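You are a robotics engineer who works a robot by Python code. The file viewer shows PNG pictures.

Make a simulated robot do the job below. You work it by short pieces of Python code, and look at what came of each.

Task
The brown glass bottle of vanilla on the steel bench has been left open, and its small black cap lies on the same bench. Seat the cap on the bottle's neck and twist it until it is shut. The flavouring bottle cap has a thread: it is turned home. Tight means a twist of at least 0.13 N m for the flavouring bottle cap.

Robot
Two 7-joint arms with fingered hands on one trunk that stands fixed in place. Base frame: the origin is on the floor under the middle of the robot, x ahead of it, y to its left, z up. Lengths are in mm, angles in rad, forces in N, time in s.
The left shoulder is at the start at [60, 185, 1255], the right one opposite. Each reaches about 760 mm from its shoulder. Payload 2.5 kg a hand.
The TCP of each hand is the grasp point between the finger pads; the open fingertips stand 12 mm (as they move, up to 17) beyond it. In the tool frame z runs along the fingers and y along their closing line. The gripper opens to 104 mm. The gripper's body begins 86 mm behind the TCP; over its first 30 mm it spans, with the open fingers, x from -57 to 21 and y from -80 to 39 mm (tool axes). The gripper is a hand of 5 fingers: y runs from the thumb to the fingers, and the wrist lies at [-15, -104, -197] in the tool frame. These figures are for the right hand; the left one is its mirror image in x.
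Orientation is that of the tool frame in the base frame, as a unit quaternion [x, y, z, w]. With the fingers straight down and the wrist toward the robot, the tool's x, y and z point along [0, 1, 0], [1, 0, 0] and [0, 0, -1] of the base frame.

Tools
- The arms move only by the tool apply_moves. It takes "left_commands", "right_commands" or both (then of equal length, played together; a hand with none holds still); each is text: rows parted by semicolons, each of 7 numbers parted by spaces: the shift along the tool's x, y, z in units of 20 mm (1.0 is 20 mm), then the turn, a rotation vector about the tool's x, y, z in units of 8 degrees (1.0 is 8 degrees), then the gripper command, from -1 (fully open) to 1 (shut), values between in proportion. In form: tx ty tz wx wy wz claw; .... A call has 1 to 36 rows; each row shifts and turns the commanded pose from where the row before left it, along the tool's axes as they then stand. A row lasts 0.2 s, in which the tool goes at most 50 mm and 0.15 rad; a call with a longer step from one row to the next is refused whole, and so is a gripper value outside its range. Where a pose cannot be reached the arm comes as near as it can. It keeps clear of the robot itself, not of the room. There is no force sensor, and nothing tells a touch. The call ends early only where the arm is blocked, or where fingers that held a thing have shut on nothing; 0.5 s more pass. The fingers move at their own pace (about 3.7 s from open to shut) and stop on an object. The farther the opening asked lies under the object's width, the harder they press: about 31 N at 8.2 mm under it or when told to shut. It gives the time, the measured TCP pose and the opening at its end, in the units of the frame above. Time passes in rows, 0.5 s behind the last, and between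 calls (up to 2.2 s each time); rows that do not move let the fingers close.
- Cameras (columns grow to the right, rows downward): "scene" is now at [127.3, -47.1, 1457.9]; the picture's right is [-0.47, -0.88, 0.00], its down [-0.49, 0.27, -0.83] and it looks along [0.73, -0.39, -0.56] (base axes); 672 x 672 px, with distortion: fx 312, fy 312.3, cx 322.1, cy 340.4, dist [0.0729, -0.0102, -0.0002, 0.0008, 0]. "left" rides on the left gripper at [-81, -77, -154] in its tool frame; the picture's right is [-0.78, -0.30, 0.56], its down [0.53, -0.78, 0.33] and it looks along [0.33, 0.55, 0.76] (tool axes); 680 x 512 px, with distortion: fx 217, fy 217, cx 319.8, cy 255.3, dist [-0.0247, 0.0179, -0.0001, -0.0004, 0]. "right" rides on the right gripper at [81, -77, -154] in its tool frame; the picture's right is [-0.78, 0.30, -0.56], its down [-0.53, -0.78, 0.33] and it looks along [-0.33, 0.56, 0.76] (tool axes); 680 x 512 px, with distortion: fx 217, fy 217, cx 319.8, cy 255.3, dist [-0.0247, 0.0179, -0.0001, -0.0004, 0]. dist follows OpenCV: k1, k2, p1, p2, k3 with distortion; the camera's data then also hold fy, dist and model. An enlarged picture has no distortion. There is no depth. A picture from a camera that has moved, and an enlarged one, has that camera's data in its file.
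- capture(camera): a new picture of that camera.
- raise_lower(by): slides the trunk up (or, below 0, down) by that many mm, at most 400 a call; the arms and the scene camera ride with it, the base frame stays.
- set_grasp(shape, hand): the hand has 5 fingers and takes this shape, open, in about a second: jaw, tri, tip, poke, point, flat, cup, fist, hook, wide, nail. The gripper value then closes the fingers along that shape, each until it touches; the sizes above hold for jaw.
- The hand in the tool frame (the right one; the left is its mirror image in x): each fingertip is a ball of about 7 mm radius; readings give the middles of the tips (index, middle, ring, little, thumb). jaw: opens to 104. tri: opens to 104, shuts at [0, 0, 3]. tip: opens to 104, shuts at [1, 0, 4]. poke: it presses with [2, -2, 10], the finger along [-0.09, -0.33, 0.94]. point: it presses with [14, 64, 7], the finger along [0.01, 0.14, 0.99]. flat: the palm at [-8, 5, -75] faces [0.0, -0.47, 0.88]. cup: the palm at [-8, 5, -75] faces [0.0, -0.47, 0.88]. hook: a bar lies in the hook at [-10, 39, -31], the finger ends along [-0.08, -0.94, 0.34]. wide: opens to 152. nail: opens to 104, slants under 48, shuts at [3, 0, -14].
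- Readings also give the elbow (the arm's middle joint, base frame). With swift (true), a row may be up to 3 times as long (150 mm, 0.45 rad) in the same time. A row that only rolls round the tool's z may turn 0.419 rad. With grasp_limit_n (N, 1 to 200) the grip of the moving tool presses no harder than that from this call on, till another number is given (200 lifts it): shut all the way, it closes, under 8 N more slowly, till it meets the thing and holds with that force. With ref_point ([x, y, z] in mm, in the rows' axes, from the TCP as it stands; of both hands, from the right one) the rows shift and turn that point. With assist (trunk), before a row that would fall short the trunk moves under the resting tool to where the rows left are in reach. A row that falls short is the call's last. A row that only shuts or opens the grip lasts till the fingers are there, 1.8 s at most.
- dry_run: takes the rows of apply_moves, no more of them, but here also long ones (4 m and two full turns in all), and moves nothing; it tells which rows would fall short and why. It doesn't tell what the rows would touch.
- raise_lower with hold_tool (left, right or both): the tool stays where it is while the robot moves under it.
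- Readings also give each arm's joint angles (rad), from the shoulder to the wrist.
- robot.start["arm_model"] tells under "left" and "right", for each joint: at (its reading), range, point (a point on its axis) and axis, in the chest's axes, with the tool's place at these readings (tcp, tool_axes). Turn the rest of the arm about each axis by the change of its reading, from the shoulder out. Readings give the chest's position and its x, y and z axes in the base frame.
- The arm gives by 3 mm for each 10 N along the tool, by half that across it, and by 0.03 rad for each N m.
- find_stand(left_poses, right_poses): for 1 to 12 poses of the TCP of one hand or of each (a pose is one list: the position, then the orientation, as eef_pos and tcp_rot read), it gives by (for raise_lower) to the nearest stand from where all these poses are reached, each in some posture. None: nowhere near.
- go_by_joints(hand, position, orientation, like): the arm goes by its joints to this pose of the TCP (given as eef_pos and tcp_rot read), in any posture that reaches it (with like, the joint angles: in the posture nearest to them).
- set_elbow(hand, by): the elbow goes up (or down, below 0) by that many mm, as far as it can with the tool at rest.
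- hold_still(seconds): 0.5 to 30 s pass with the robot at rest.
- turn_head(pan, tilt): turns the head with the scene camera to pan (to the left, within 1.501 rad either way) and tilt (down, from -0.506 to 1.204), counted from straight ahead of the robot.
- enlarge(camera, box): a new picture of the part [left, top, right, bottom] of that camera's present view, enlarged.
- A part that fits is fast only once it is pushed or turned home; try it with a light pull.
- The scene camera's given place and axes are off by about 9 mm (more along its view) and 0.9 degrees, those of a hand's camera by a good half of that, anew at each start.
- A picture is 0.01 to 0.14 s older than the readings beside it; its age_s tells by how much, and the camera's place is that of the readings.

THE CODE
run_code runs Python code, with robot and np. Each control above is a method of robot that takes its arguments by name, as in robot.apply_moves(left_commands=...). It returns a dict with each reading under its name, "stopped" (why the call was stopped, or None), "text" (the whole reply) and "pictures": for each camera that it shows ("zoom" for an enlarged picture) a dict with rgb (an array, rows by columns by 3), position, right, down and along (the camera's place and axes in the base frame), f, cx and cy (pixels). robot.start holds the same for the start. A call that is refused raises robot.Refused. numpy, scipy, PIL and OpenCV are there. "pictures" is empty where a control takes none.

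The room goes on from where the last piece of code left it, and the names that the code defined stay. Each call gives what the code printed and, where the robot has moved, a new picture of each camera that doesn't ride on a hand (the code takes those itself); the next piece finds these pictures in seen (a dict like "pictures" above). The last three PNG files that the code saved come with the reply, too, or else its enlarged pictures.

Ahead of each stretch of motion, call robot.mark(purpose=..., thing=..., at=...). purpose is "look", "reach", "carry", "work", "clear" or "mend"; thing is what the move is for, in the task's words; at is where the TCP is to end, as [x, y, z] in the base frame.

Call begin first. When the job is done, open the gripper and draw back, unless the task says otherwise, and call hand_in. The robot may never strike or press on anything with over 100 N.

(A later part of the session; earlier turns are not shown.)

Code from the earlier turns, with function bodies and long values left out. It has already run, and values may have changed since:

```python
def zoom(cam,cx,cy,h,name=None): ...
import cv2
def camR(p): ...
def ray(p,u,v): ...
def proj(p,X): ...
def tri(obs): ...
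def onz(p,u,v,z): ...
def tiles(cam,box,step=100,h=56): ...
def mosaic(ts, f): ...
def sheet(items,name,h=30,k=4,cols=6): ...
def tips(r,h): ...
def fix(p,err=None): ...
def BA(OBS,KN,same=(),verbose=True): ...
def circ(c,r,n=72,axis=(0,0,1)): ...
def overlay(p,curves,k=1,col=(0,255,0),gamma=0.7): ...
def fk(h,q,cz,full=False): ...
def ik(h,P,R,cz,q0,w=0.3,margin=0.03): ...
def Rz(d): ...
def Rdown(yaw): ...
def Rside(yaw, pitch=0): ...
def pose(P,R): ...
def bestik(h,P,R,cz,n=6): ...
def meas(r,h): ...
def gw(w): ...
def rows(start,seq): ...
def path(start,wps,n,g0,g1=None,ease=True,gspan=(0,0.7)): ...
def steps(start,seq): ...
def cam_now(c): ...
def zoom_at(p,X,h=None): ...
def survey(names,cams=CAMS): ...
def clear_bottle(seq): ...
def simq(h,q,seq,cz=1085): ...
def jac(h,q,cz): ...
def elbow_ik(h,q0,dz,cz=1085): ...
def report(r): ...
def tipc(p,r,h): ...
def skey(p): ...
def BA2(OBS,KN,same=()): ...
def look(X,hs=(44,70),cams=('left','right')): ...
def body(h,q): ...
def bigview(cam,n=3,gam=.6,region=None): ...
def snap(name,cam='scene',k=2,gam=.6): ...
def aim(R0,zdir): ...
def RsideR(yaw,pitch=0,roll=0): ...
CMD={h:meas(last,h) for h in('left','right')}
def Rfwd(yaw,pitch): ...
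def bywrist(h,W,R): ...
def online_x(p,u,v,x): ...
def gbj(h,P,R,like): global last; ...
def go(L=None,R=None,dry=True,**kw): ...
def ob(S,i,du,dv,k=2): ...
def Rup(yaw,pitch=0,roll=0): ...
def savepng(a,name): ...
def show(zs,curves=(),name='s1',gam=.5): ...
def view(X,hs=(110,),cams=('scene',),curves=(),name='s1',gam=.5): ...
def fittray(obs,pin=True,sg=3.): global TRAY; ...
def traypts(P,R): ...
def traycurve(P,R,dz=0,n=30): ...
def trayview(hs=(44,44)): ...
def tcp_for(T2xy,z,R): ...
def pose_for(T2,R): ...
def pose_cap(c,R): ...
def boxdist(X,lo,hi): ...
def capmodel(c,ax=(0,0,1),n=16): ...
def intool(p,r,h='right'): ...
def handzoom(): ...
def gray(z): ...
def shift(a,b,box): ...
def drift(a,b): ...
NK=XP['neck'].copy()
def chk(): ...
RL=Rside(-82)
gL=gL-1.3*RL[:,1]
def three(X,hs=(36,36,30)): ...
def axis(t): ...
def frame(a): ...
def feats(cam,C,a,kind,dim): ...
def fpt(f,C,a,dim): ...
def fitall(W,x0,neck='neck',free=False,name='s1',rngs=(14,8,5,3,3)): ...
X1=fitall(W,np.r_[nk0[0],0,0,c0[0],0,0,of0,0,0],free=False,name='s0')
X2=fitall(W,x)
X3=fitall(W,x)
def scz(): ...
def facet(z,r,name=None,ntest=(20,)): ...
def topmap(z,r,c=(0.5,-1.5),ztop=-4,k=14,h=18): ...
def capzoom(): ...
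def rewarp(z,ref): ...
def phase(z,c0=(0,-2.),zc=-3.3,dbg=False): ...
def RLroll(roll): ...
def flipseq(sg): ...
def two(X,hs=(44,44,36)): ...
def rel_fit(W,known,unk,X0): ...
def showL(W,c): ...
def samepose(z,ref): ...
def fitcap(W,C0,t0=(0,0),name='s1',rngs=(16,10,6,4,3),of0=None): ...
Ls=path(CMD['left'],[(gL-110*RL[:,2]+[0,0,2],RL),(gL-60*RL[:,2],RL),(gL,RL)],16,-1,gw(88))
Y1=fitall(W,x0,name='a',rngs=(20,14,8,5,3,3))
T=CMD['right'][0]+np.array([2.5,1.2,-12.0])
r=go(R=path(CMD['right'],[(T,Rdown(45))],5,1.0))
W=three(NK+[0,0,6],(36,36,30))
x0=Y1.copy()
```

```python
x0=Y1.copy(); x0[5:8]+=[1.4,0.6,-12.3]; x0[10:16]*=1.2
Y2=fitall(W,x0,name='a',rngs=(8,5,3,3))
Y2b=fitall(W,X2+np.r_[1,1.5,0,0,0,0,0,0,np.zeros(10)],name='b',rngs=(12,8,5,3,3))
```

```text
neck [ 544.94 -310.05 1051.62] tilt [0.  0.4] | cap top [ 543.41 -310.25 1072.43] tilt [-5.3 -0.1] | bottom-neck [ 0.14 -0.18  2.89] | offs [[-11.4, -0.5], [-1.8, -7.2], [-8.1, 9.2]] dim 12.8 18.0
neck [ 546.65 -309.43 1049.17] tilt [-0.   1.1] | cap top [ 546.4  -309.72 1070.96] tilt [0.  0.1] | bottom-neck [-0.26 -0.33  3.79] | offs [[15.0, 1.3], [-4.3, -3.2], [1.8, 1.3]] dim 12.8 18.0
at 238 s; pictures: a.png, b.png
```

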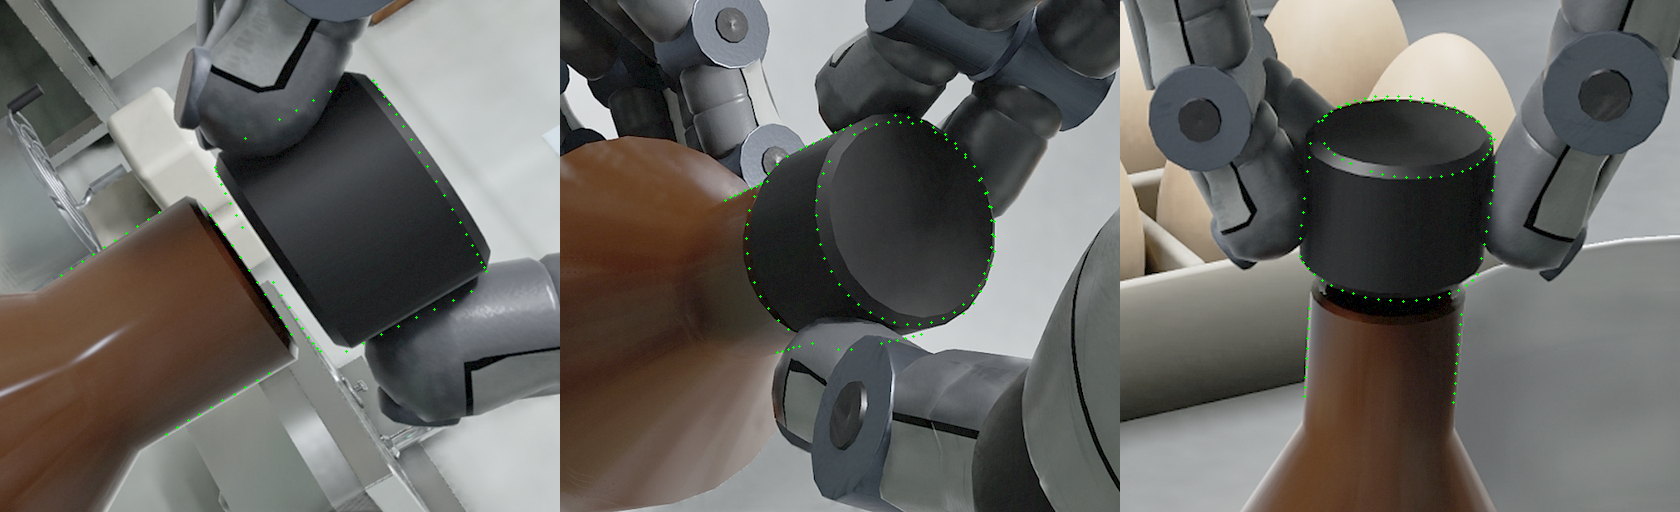

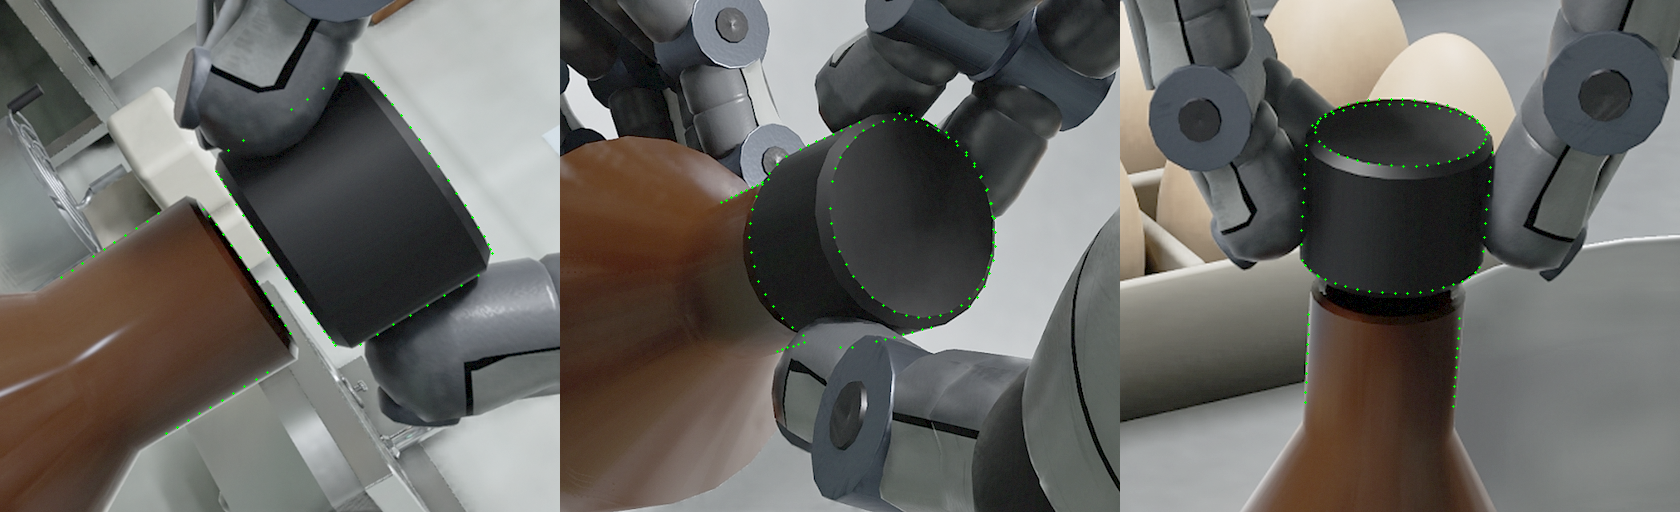

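```python
T=CMD['right'][0]+np.array([0.1,0.2,-5.4])
robot.mark(purpose='carry',thing='flavouring bottle cap',at=list(map(float,T)))
Hs=[handzoom()]
r=go(R=path(CMD['right'],[(T,Rdown(45))],5,1.0))
chk()
W=three(NK+[0,0,6],(36,36,30))
x0=Y2b.copy(); x0[7]-=3.8
Y3=fitall(W,x0,neck='neckside',name='a',rngs=(12,8,5,3,3))
```

```text
stopped: None clock 238.9 chest [0.9, -1.0, 1085.2] [-480.0, 460.0]
left pos [ 544.4 -308.9  977.9] err [0.4 0.9 1.9] roterr [-0.0049 -0.0013 -0.0005] w 49.6 q [0.99, -0.279, -1.148, 0.953, -0.511, -0.293, 2.852]
   tips [[-6.0, 33.7, 4.0], [10.6, 32.7, 3.5], [28.7, 33.7, 0.7], [42.4, 30.5, -11.5], [-0.6, -32.1, 3.2]]
right pos [ 548.1 -309.8 1065.4] err [-1.7  0.   4.8] roterr [ 0.0051 -0.0086  0.0014] w 17.8 q [1.906, 0.808, -1.433, 0.777, 1.923, -1.527, -0.733]
   tips [[7.6, 15.3, 3.5], [-9.4, 14.6, 3.5], [-24.7, -5.4, -62.0], [-37.1, -6.4, -68.0], [-0.1, -19.9, 3.5]]
w 17.8 [[7.6, 15.3, 3.5], [-9.4, 14.6, 3.5], [-0.1, -19.9, 3.5]]
{'capL': (4.0, 1.3, 0.98), 'capR': (6.0, -0.3, 0.99), 'index': (0.3, 1.3, 1.0), 'mid': (0.3, 1.0, 1.0), 'thumb': (1.3, 1.0, 0.99)}
neck [ 544.94 -308.87 1049.17] tilt [0.1 0.3] | cap top [ 543.56 -308.77 1074.65] tilt [-5.7  1.1] | bottom-neck [ 0.39 -0.23  7.57] | offs [[-39.9, 33.1], [-7.3, 6.5], [-3.1, 40.1]] dim 12.8 18.0
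at 239 s; pictures: scene, a.png
```

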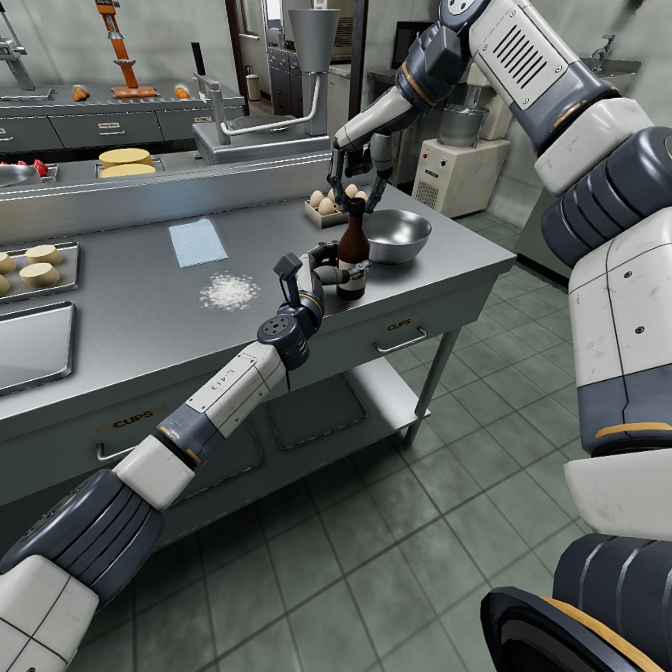

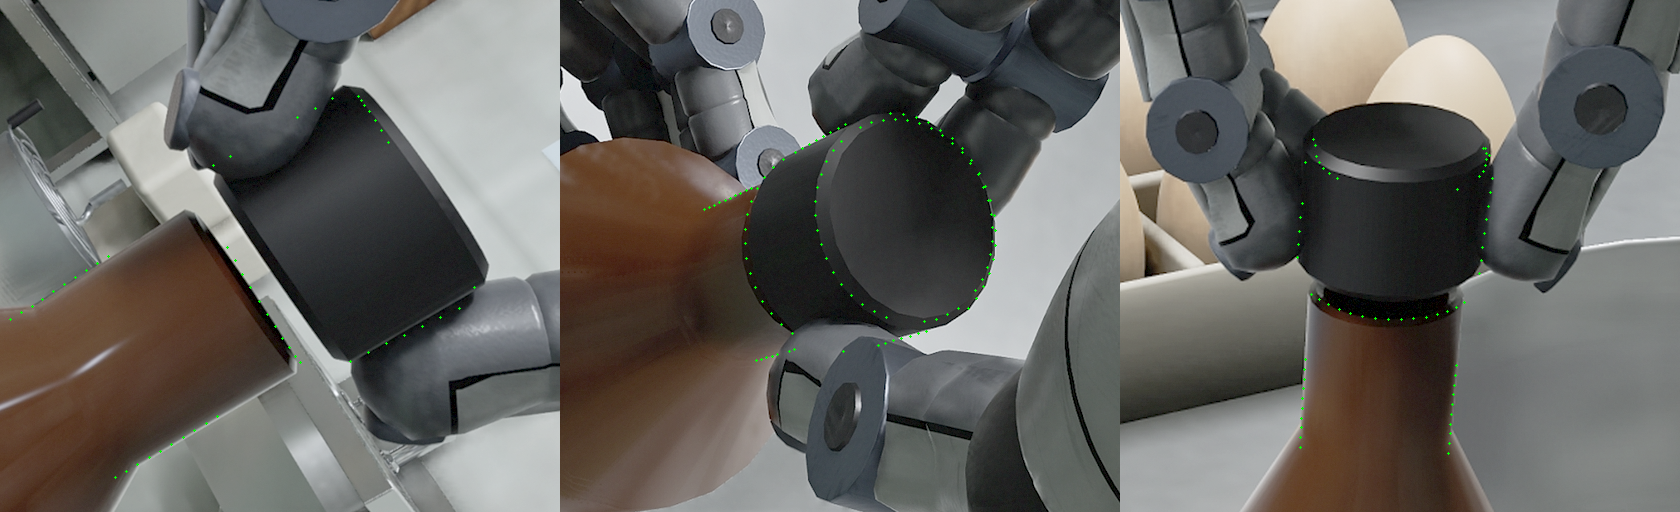

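```python
robot.mark(purpose='work',thing='flavouring bottle cap',at=[547.4,-309.5,1061.0])
r=go(L=[(gL,RL,gw(44))],grasp_limit_n=14)
W0=three(NK+[0,0,6],(36,36,30))
Y3=fitall(W0,Y2b,name='a',rngs=(12,8,5,3,3))
cz0=capzoom(); print(phase(cz0))
```

```text
stopped: None clock 239.5 chest [1.0, -1.0, 1085.1] [-480.0, 460.0]
left pos [ 544.  -308.5  976.1] err [0.  1.3 0.1] roterr [-0.004  -0.0003 -0.0036] w 47.7 q [0.99, -0.279, -1.148, 0.953, -0.513, -0.293, 2.852]
   tips [[-5.3, 32.8, 4.6], [10.6, 32.7, 3.5], [28.6, 34.6, 0.3], [42.4, 30.5, -11.5], [0.3, -30.6, 3.0]]
right pos [ 548.3 -309.7 1065.4] err [-1.5  0.1  4.8] roterr [ 0.0051 -0.0086  0.0014] w 17.8 q [1.906, 0.806, -1.433, 0.775, 1.923, -1.529, -0.735]
   tips [[7.6, 15.3, 3.5], [-9.4, 14.6, 3.5], [-24.7, -5.4, -62.0], [-37.1, -6.4, -68.0], [-0.1, -19.9, 3.5]]
neck [ 546.25 -309.83 1049.59] tilt [-0.   1.5] | cap top [ 545.98 -310.11 1071.29] tilt [-0.   0.2] | bottom-neck [-0.26 -0.35  3.7 ] | offs [[6.4, 7.5], [-1.7, -7.9], [-5.3, 4.5]] dim 12.8 18.0
(10.3, [0.3, -0.3, 13.12], 135)
at 239 s; pictures: scene, a.png
```

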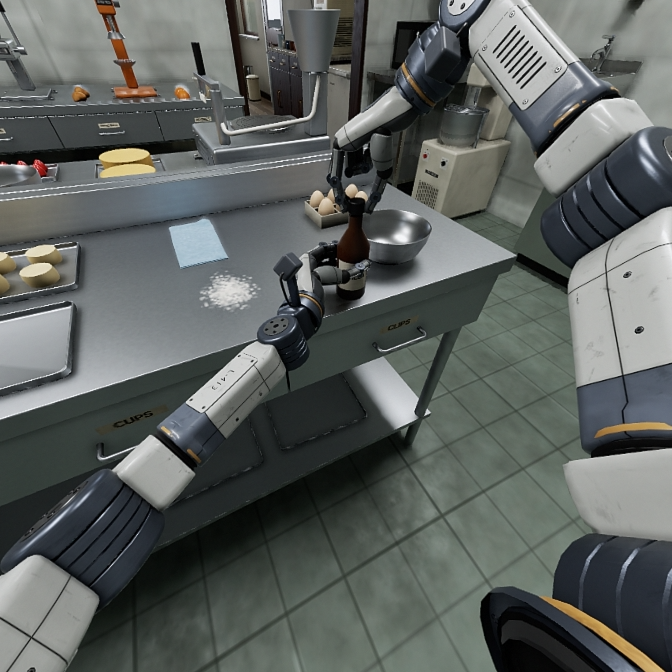

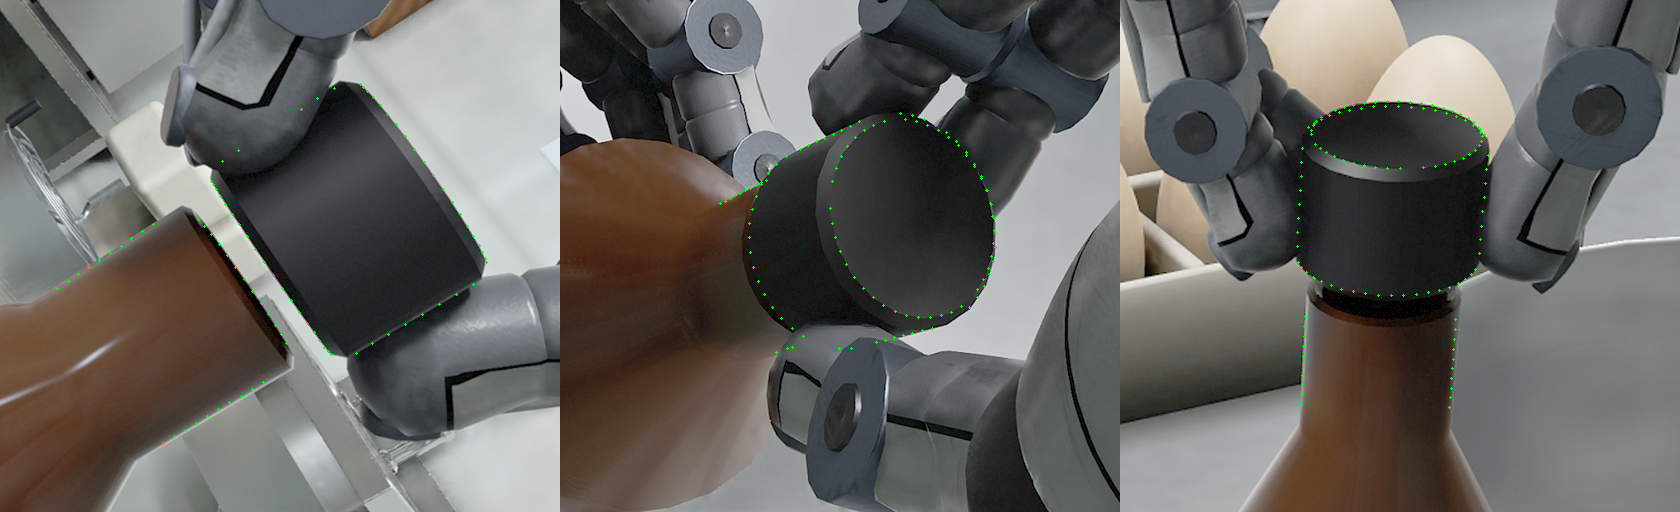

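```python
AXc=np.array([547.3,-309.6]); OFF=np.array([1.5,-0.6,0])
def tp(yaw,z):
    R=Rdown(yaw); return np.r_[AXc,z]-R@OFF,R
def ease(t,k=.2):
    vm=1/(1-k); return vm*t*t/(2*k) if t<k else (1-vm*(1-t)**2/(2*k) if t>1-k else vm*(t-k/2))
def stroke(y0,y1,z0,z1,n,g=1.0):
    return [(*tp(y0+(y1-y0)*ease(i/n),z0+(z1-z0)*ease(i/n)),g) for i in range(1,n+1)]
S=stroke(45,-104,1062.6,1061.2,23)
print(steps(CMD['right'],S))
lab0=zoom_at(cam_now('scene'),np.array([545,-310,960.]),50)
robot.mark(purpose='work',thing='flavouring bottle cap',at=list(map(float,S[-1][0])))
r=go(R=S,grasp_limit_n=8)
W1=three(NK+[0,0,6],(36,36,30)); show(W1,[],'a')
print(phase(capzoom()))
```

```text
(np.float64(2.3), np.float64(0.141))
stopped: None clock 244.4 chest [1.1, -1.1, 1085.5] [-480.0, 460.0]
left pos [ 544.5 -308.6  976.2] err [0.5 1.2 0.2] roterr [-0.0031  0.0008 -0.0045] w 47.6 q [0.99, -0.281, -1.147, 0.949, -0.513, -0.291, 2.852]
   tips [[-5.8, 32.2, 3.4], [10.7, 32.4, 4.3], [28.8, 33.7, -0.1], [43.1, 30.5, -12.1], [0.3, -30.6, 3.0]]
right pos [ 544.  -310.4 1064.7] err [-1.7 -0.6  3.5] roterr [-0.0025 -0.0037  0.0058] w 16.7 q [1.986, 0.255, -1.911, 0.468, 1.297, -2.033, 1.765]
   tips [[9.2, 14.6, 3.6], [-7.6, 13.7, 3.6], [-24.7, -4.3, -65.7], [-37.2, -5.0, -71.0], [0.1, -18.6, 2.9]]
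(8.7, [1.07, -0.18, 13.2], 137)
at 244 s; pictures: scene, a.png
```

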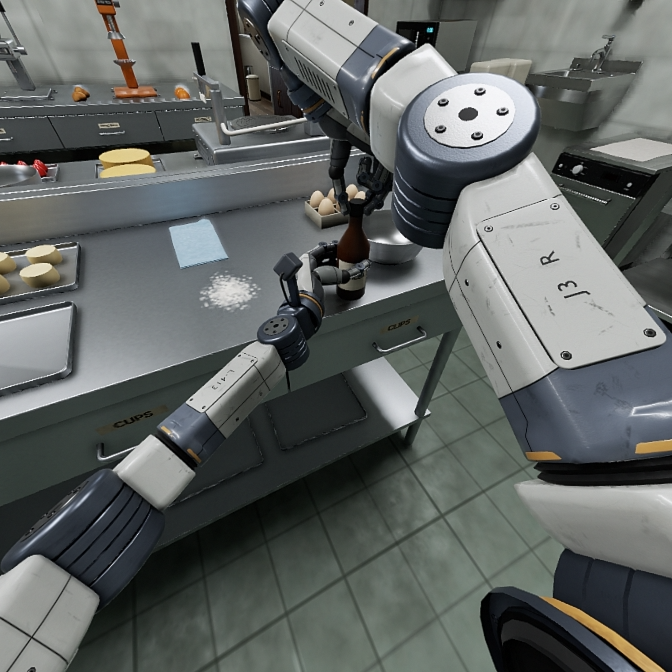

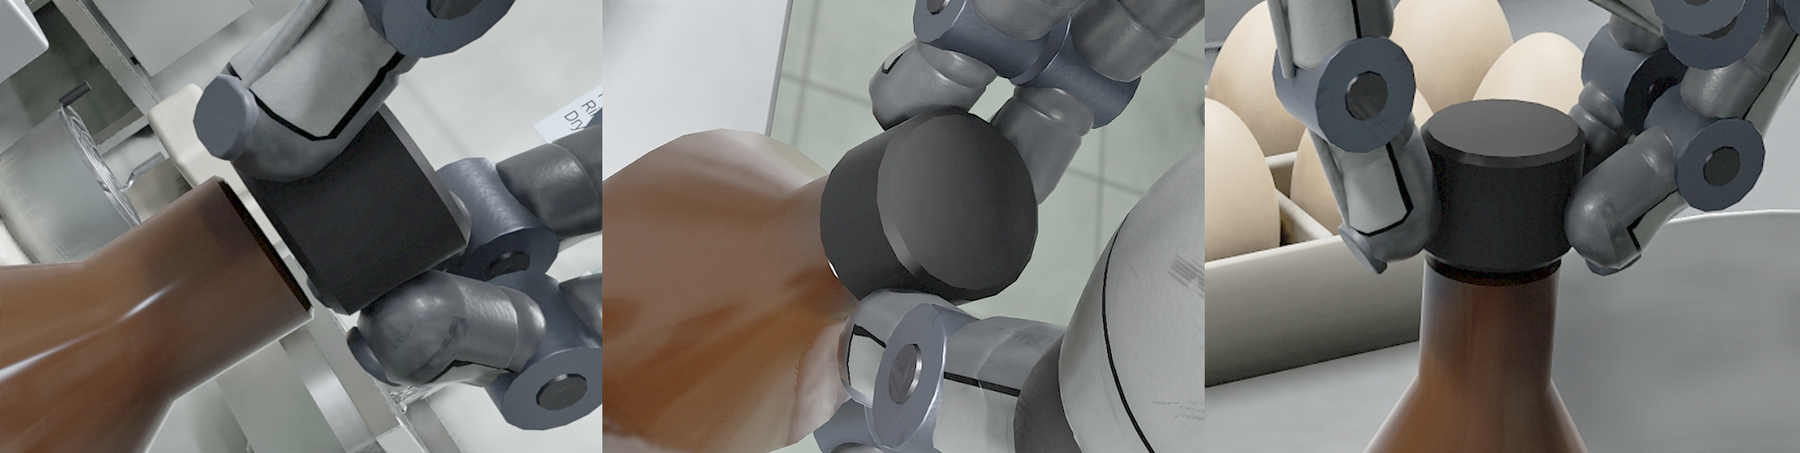

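```python
x0=Y3.copy(); x0[7]-=1.5
Y4=fitall(W1,x0,name='a',rngs=(12,8,5,3,3))
```

```text
neck [ 546.16 -310.52 1049.78] tilt [0.3 0.1] | cap top [ 546.15 -310.61 1069.73] tilt [ 0.4 -0.2] | bottom-neck [-0.14 -0.02  1.94] | offs [[2.9, 0.9], [6.3, 0.2], [-7.3, 0.3]] dim 12.8 18.0
at 244 s; pictures: a.png
```

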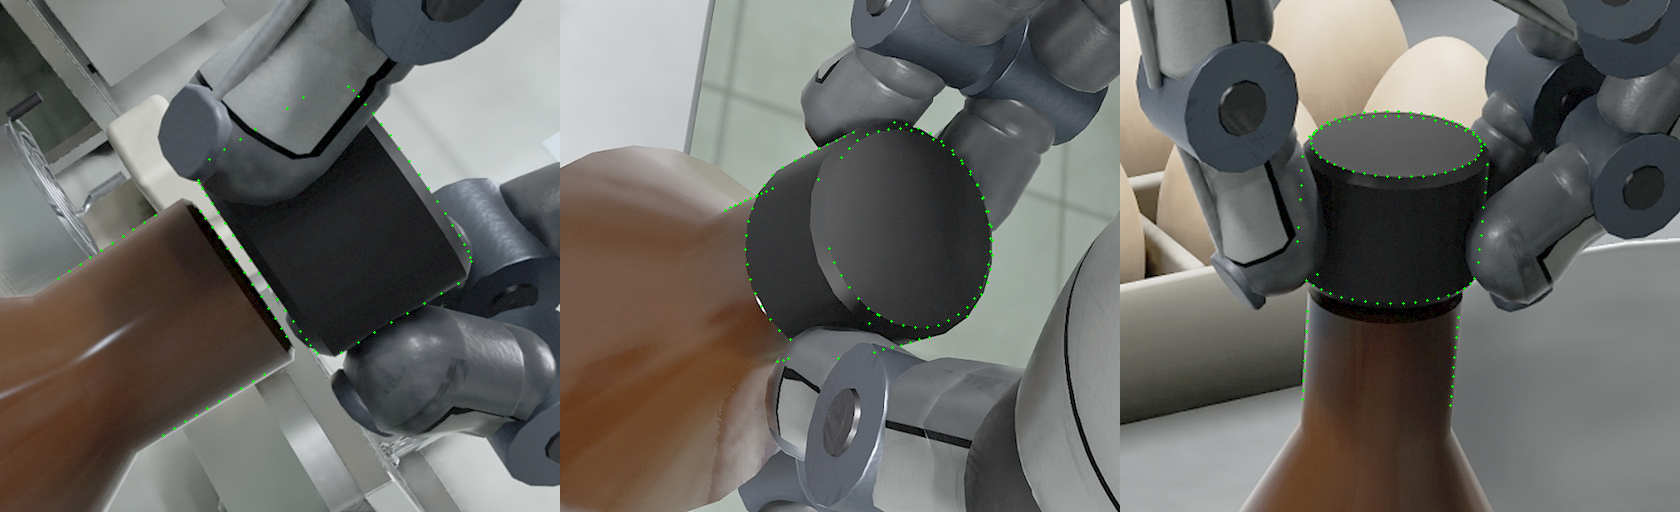

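```python
robot.mark(purpose='work',thing='flavouring bottle cap',at=list(map(float,tp(45,1063.8)[0])))
go_=gw(38)
S=[(*tp(-104,1063.8),1.0),(*tp(-104,1063.8),go_)]
r=go(R=S)
Wt=three(NK+[0,0,6],(36,36,30)); Y5=fitall(Wt,Y4,name='a',rngs=(12,8,5,3,3))
if abs(Y5[7]-Y4[7])<1 and r['right_gripper_width']>33:
    OFF=np.array([1.0,-0.6,0]); AXc=np.array([547.3,-309.9])
    S=stroke(-104,45,1063.8,1063.8,23,go_)
    r=go(R=S)
    Wt=three(NK+[0,0,6],(36,36,30)); Y5=fitall(Wt,Y4,name='b',rngs=(12,8,5,3,3)); print(phase(capzoom()))
```

```text
stopped: None clock 246.0 chest [1.4, -1.2, 1085.5] [-480.0, 460.0]
left pos [ 544.4 -308.7  976.2] err [0.4 1.1 0.2] roterr [-0.0031  0.0008 -0.0045] w 47.5 q [0.99, -0.279, -1.148, 0.953, -0.511, -0.293, 2.852]
   tips [[-5.8, 32.2, 3.4], [10.7, 32.4, 4.3], [26.1, 33.0, 0.1], [43.1, 30.5, -12.1], [0.3, -30.6, 3.0]]
right pos [ 544.6 -310.  1063. ] err [-1.1 -0.2 -0.8] roterr [-0.0022 -0.0017  0.0038] w 35.3 q [1.988, 0.25, -1.932, 0.457, 1.314, -2.028, 1.759]
   tips [[8.9, 25.6, 4.6], [-8.4, 27.1, 4.7], [-25.1, -5.9, -58.8], [-36.3, -7.9, -63.5], [0.4, -26.9, 3.4]]
neck [ 545.65 -310.52 1049.97] tilt [0.  1.1] | cap top [ 545.67 -310.64 1070.  ] tilt [0.4 0.4] | bottom-neck [-0.1  -0.23  2.04] | offs [[-0.6, -0.6], [5.7, 10.2], [-12.2, 3.2]] dim 12.8 18.0
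stopped: None clock 251.1 chest [0.2, -0.1, 1083.8] [-480.0, 460.0]
left pos [ 544.5 -308.6  975.9] err [ 0.5  1.2 -0.1] roterr [-0.002  -0.0001 -0.0016] w 46.7 q [0.993, -0.278, -1.15, 0.956, -0.504, -0.297, 2.85]
   tips [[-5.8, 32.2, 3.4], [9.7, 32.6, 4.8], [26.7, 33.5, 1.5], [43.1, 30.5, -12.1], [0.3, -30.6, 3.0]]
right pos [ 547.7 -310.1 1063. ] err [-0.7  0.1 -0.8] roterr [ 0.0029 -0.0034 -0.0031] w 35.3 q [1.969, 0.817, -1.583, 0.787, 2.026, -1.489, -0.744]
   tips [[8.9, 25.6, 4.6], [-8.4, 27.1, 4.7], [-24.7, -6.8, -55.3], [-36.6, -8.0, -62.7], [0.4, -26.9, 3.4]]
neck [ 545.21 -310.7  1049.97] tilt [0.  0.6] | cap top [ 545.04 -310.77 1069.89] tilt [0.2 0.1] | bottom-neck [-0.24 -0.1   1.92] | offs [[1.0, 3.7], [-3.1, -16.3], [-7.9, 4.0]] dim 12.8 18.0
(13.6, [-0.31, 0.4, 13.13], 157)
at 251 s; pictures: scene, a.png, b.png
```

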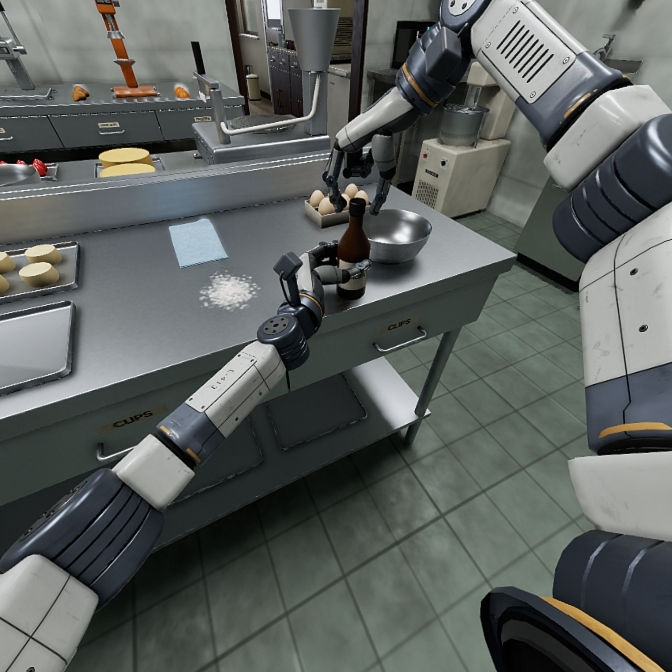

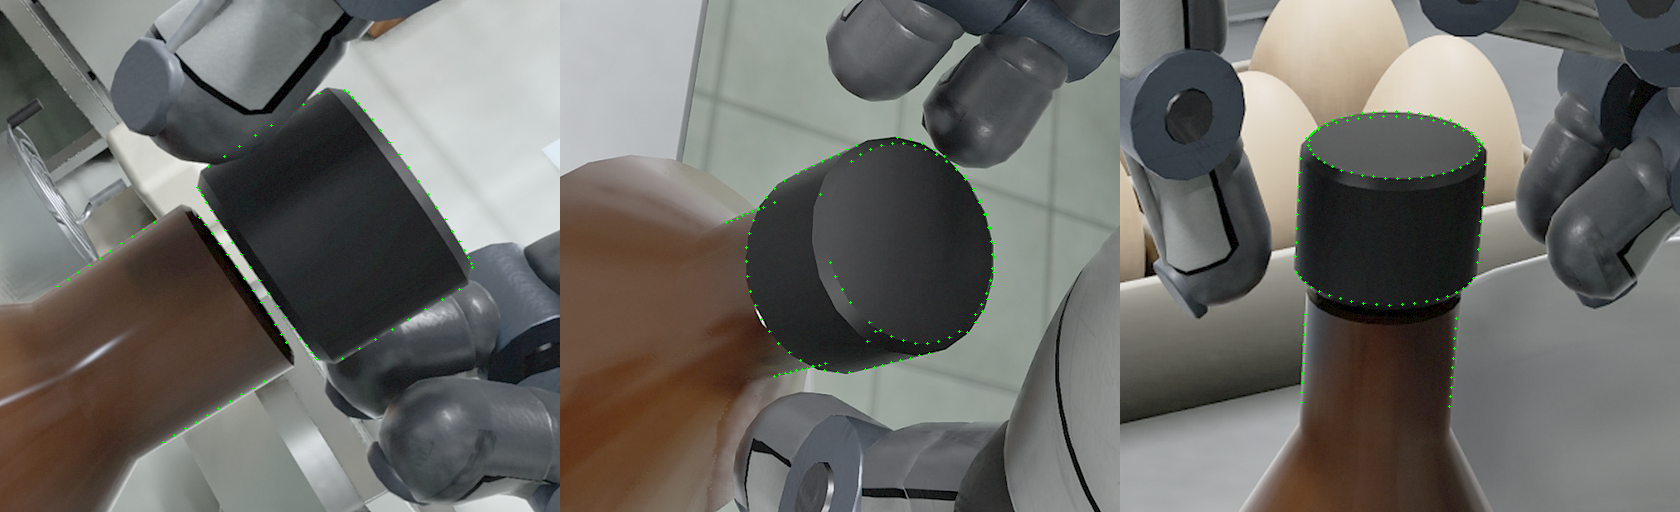

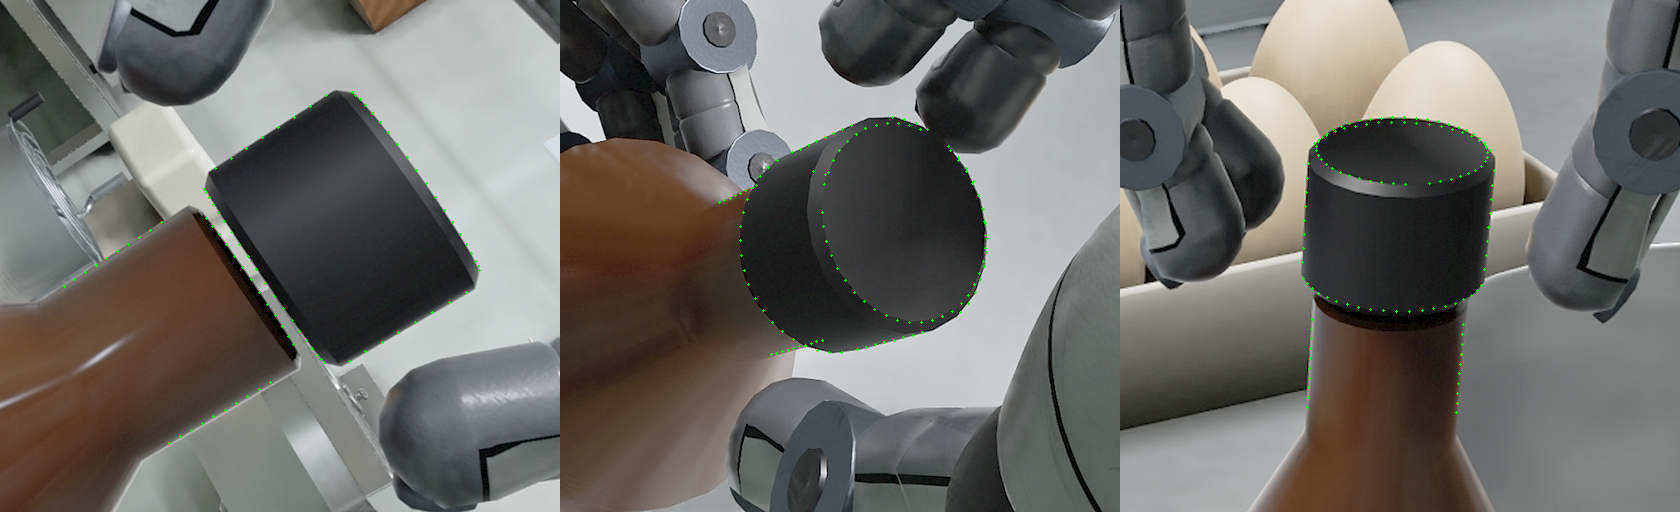

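```python
robot.mark(purpose='work',thing='flavouring bottle cap',at=list(map(float,tp(-104,1061.0)[0])))
r=go(R=[(*tp(45,1063.8),1.0)],grasp_limit_n=10)
print(phase(capzoom()))
if r['right_gripper_width']<21:
    S=stroke(45,-60,1063.5,1061.8,17)
    r=go(R=S)
    Wt=three(NK+[0,0,6],(36,36,30)); x0=Y5.copy(); x0[7]-=1.2; Y6=fitall(Wt,x0,name='a',rngs=(12,8,5,3,3)); print(phase(capzoom()))
```

```text
stopped: None clock 252.6 chest [0.2, -0.1, 1083.8] [-480.0, 460.0]
left pos [ 544.4 -308.8  976.1] err [0.4 1.  0.1] roterr [-0.0048 -0.0033 -0.0025] w 47.3 q [0.993, -0.279, -1.15, 0.955, -0.506, -0.297, 2.85]
   tips [[-5.8, 32.2, 3.4], [11.8, 32.0, 4.5], [26.7, 33.5, 1.5], [43.1, 30.5, -12.1], [0.3, -30.6, 3.0]]
right pos [ 547.6 -310.  1062.9] err [-0.8  0.2 -0.9] roterr [ 0.0037 -0.0015 -0.0031] w 15.3 q [1.969, 0.819, -1.583, 0.792, 2.025, -1.487, -0.738]
   tips [[10.0, 14.7, 4.0], [-8.6, 14.1, 2.9], [-24.6, -6.3, -59.9], [-35.3, -7.7, -65.8], [-0.4, -18.5, 3.2]]
(12.0, [-0.67, 0.05, 13.14], 158)
stopped: None clock 256.3 chest [0.1, -0.1, 1083.5] [-480.0, 460.0]
left pos [ 544.3 -308.7  976.1] err [0.3 1.1 0.1] roterr [-0.0049 -0.0013 -0.0045] w 47.0 q [0.995, -0.278, -1.152, 0.955, -0.504, -0.295, 2.85]
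   tips [[-5.8, 32.2, 3.4], [11.8, 32.0, 4.5], [26.7, 33.5, 1.5], [43.1, 30.5, -12.1], [0.3, -30.6, 3.0]]
right pos [ 545.  -311.2 1062.6] err [-1.7 -0.3  0.8] roterr [ 0.0005 -0.0019  0.0003] w 14.0 q [2.171, 0.667, -1.939, 1.222, 1.347, -1.7, 1.45]
   tips [[10.0, 14.7, 4.0], [-8.8, 13.7, 4.5], [-25.5, -2.4, -65.7], [-36.6, -5.2, -71.4], [-0.7, -19.3, 2.4]]
neck [ 544.92 -310.95 1049.43] tilt [0.1 0.1] | cap top [ 543.92 -309.73 1068.27] tilt [-0.3  0.9] | bottom-neck [-0.89  0.94  0.84] | offs [[4.0, -1.8], [-0.8, -18.3], [-6.9, -4.6]] dim 12.8 18.0
(8.3, [-0.95, -0.09, 13.19], 130)
at 256 s; pictures: scene, a.png
```

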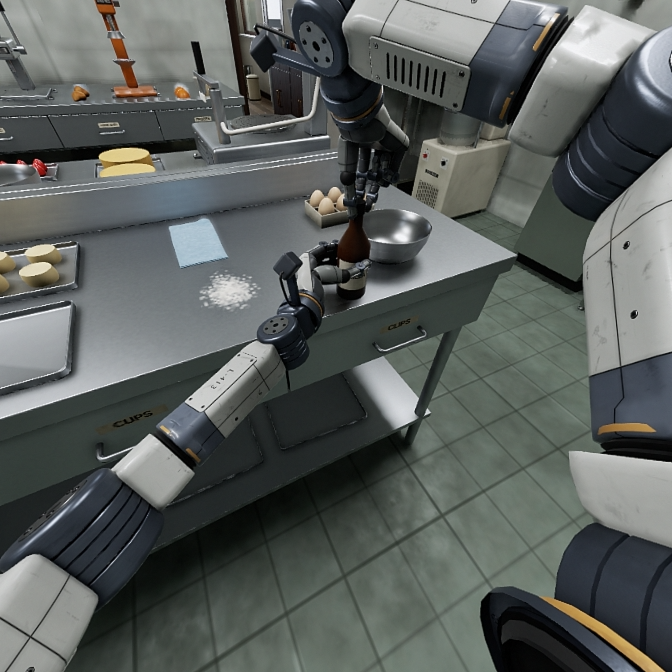

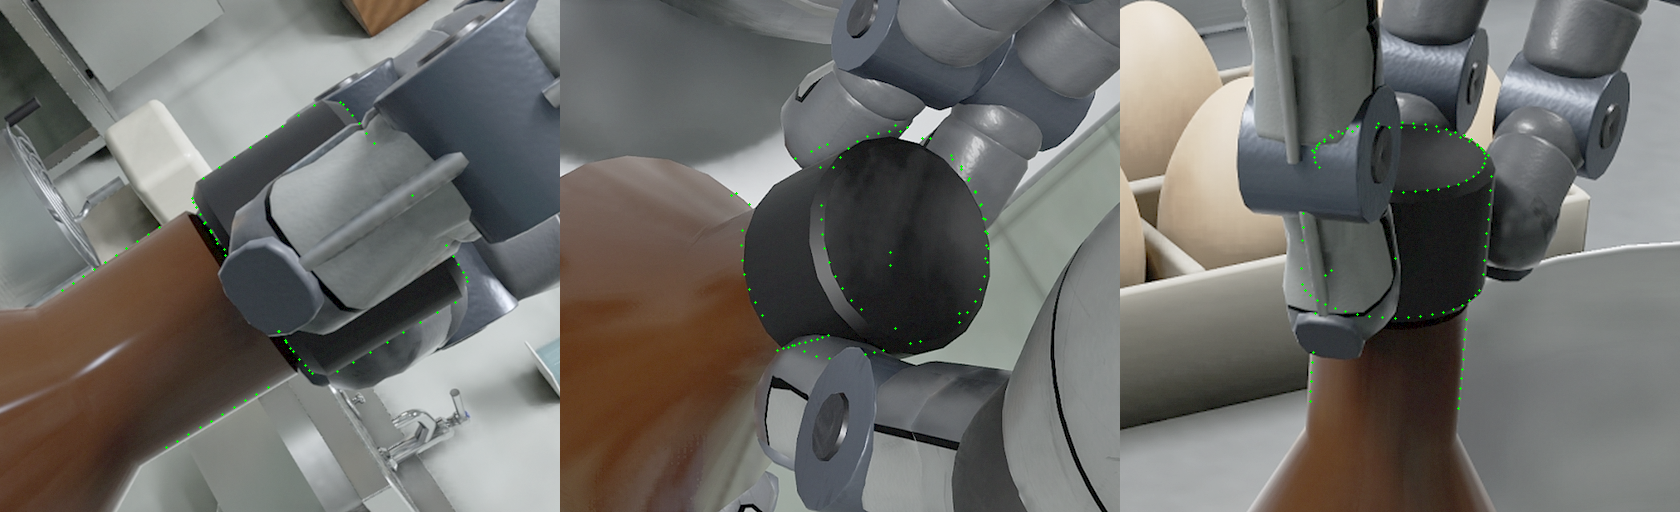

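```python
def labz():
    z=robot.enlarge(camera='scene',box=[322,250,382,310])['pictures']['zoom']; z['cam']='scene'; return z
LZ=[labz()]; CZ=[capzoom()]; ph=[phase(CZ[-1])[0]]; yaw=-60
for y1 in (-75,-90,-104):
    S=stroke(yaw,y1,CMD['right'][0][2],CMD['right'][0][2]-0.2,3); yaw=y1
    r=go(R=S); CZ.append(capzoom()); LZ.append(labz()); p=phase(CZ[-1]); ph.append(p[0]); lag=(ph[-2]-ph[-1]+1.5)%18-1.5
    print('yaw',yaw,p,'lag',lag)
    if lag>8 or r['stopped']: break
savepng(np.hstack([cv2.resize((255*(z['rgb']/255)**.55).astype(np.uint8),(450,339)) for z in CZ]),'a')
savepng(np.hstack([cv2.resize(z['rgb'],(450,450)) for z in LZ]),'b')
```

```text
stopped: None clock 257.3 chest [0.2, 0.0, 1083.7] [-480.0, 460.0]
left pos [ 544.1 -308.6  976.1] err [0.1 1.2 0.1] roterr [-0.0029 -0.0012 -0.0065] w 47.0 q [0.995, -0.276, -1.152, 0.956, -0.501, -0.293, 2.848]
   tips [[-5.8, 32.2, 3.4], [11.8, 32.0, 4.5], [26.7, 33.5, 1.5], [43.1, 30.5, -12.1], [0.3, -30.6, 3.0]]
right pos [ 544.8 -312.  1061.6] err [-1.7 -1.3  0. ] roterr [-0.0015 -0.0042  0.005 ] w 14.1 q [2.149, 0.546, -1.986, 1.063, 1.381, -1.806, 1.623]
   tips [[10.2, 13.2, 4.1], [-7.5, 13.6, 4.0], [-25.5, -2.4, -65.7], [-36.6, -5.2, -71.4], [-2.3, -18.7, 2.9]]
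yaw -75 (1.5, [-1.82, 0.16, 13.16], 146) lag 6.699999999999999
stopped: None clock 258.4 chest [0.2, 0.0, 1083.7] [-480.0, 460.0]
left pos [ 544.  -308.5  976.1] err [0.  1.3 0.1] roterr [-0.0039 -0.0023 -0.0095] w 47.0 q [0.997, -0.276, -1.152, 0.956, -0.499, -0.29, 2.85]
   tips [[-5.8, 32.2, 3.4], [11.8, 32.0, 4.5], [26.7, 33.5, 1.5], [43.1, 30.5, -12.1], [0.3, -30.6, 3.0]]
right pos [ 544.7 -311.8 1061.2] err [-1.6 -1.3 -0.2] roterr [ 0.    -0.004  0.002] w 14.1 q [2.086, 0.415, -1.986, 0.82, 1.395, -1.923, 1.742]
   tips [[10.2, 13.2, 4.1], [-7.3, 14.3, 3.7], [-25.5, -2.4, -65.7], [-36.6, -5.2, -71.4], [-4.3, -19.3, 2.6]]
yaw -90 (14.8, [-2.35, 0.18, 13.2], 158) lag 4.699999999999999
stopped: None clock 259.7 chest [0.3, 0.0, 1083.7] [-480.0, 460.0]
left pos [ 543.7 -308.5  976.1] err [-0.3  1.3  0.1] roterr [-0.0057 -0.0044 -0.0095] w 47.2 q [0.997, -0.274, -1.154, 0.956, -0.499, -0.288, 2.848]
   tips [[-5.2, 32.1, 3.6], [10.5, 31.3, 3.8], [26.6, 32.3, -0.5], [43.1, 30.5, -12.1], [0.3, -31.3, 3.3]]
right pos [ 547.4 -310.  1062.1] err [1.2 0.2 0.9] roterr [ 0.002  -0.0002  0.0098] w 14.2 q [1.998, 0.236, -1.998, 0.438, 1.379, -2.007, 1.749]
   tips [[9.9, 12.2, 4.8], [-9.1, 15.3, 4.0], [-25.5, -2.4, -65.7], [-36.6, -5.2, -71.4], [-5.4, -19.6, 2.8]]
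yaw -104 (6.6, [-3.61, 0.52, 13.21], 158) lag 8.200000000000001
at 260 s; pictures: scene, a.png, b.png
```

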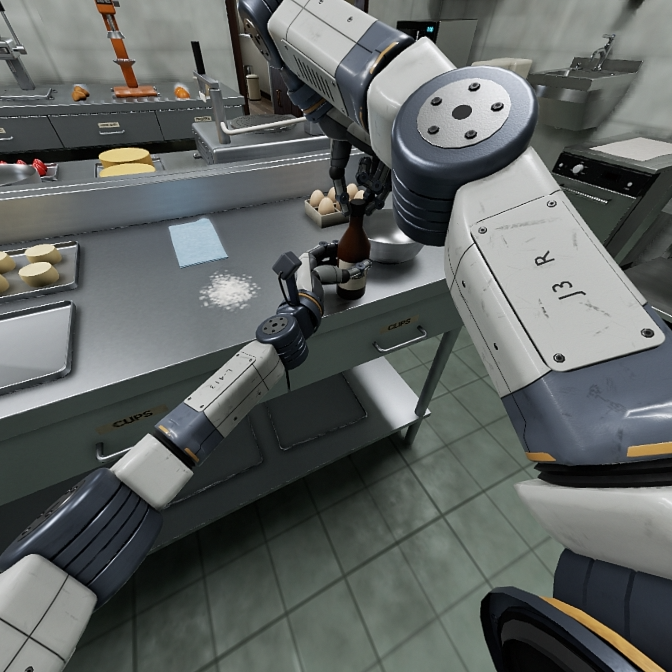

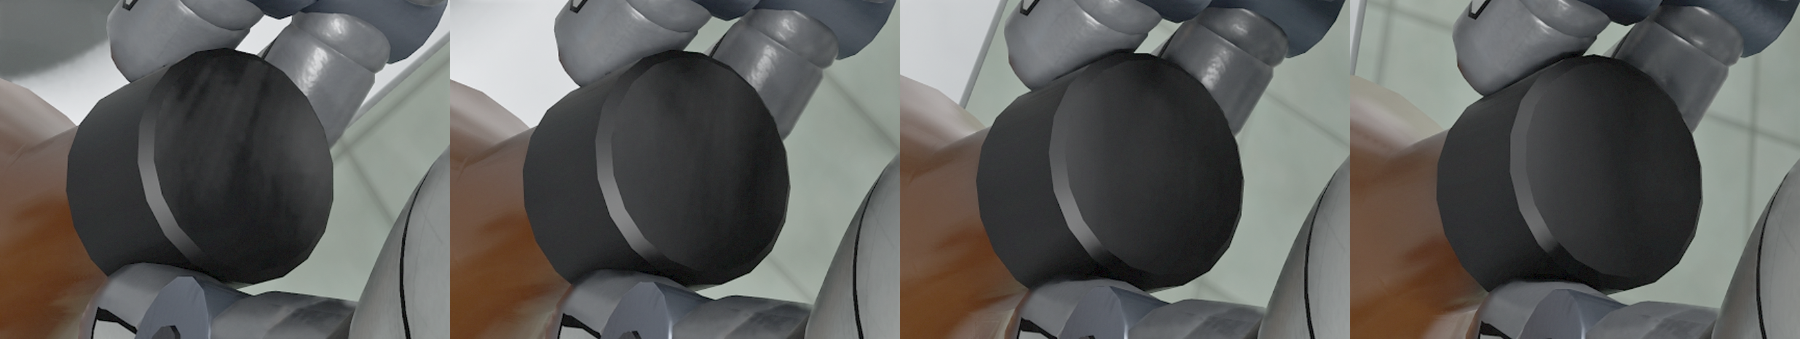

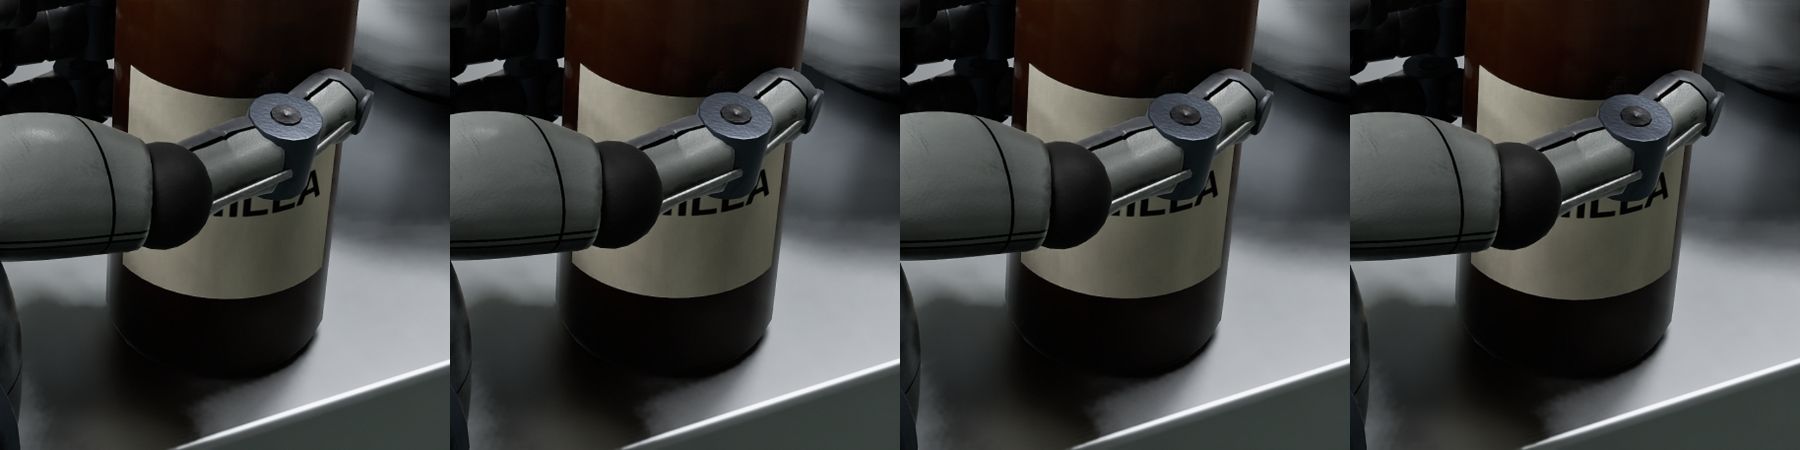

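```python
Wt=three(NK+[0,0,6],(36,36,30)); x0=Y5.copy(); x0[7]-=1.6; Y7=fitall(Wt,x0,neck='neckside',name='a',rngs=(12,8,5,3,3))
pl=robot.capture(camera='left')['pictures']['left']; pr=robot.capture(camera='right')['pictures']['right']
savepng(np.hstack([pl['rgb'],pr['rgb']]),'b')
```

```text
neck [ 546.44 -309.39 1049.97] tilt [0. 0.] | cap top [ 545.87 -309.18 1079.23] tilt [-0.8  0.7] | bottom-neck [-0.33 -0.01 11.27] | offs [[-85.5, 84.3], [-45.2, 0.5], [1.5, 88.8]] dim 12.8 18.0
at 260 s; pictures: a.png, b.png
```

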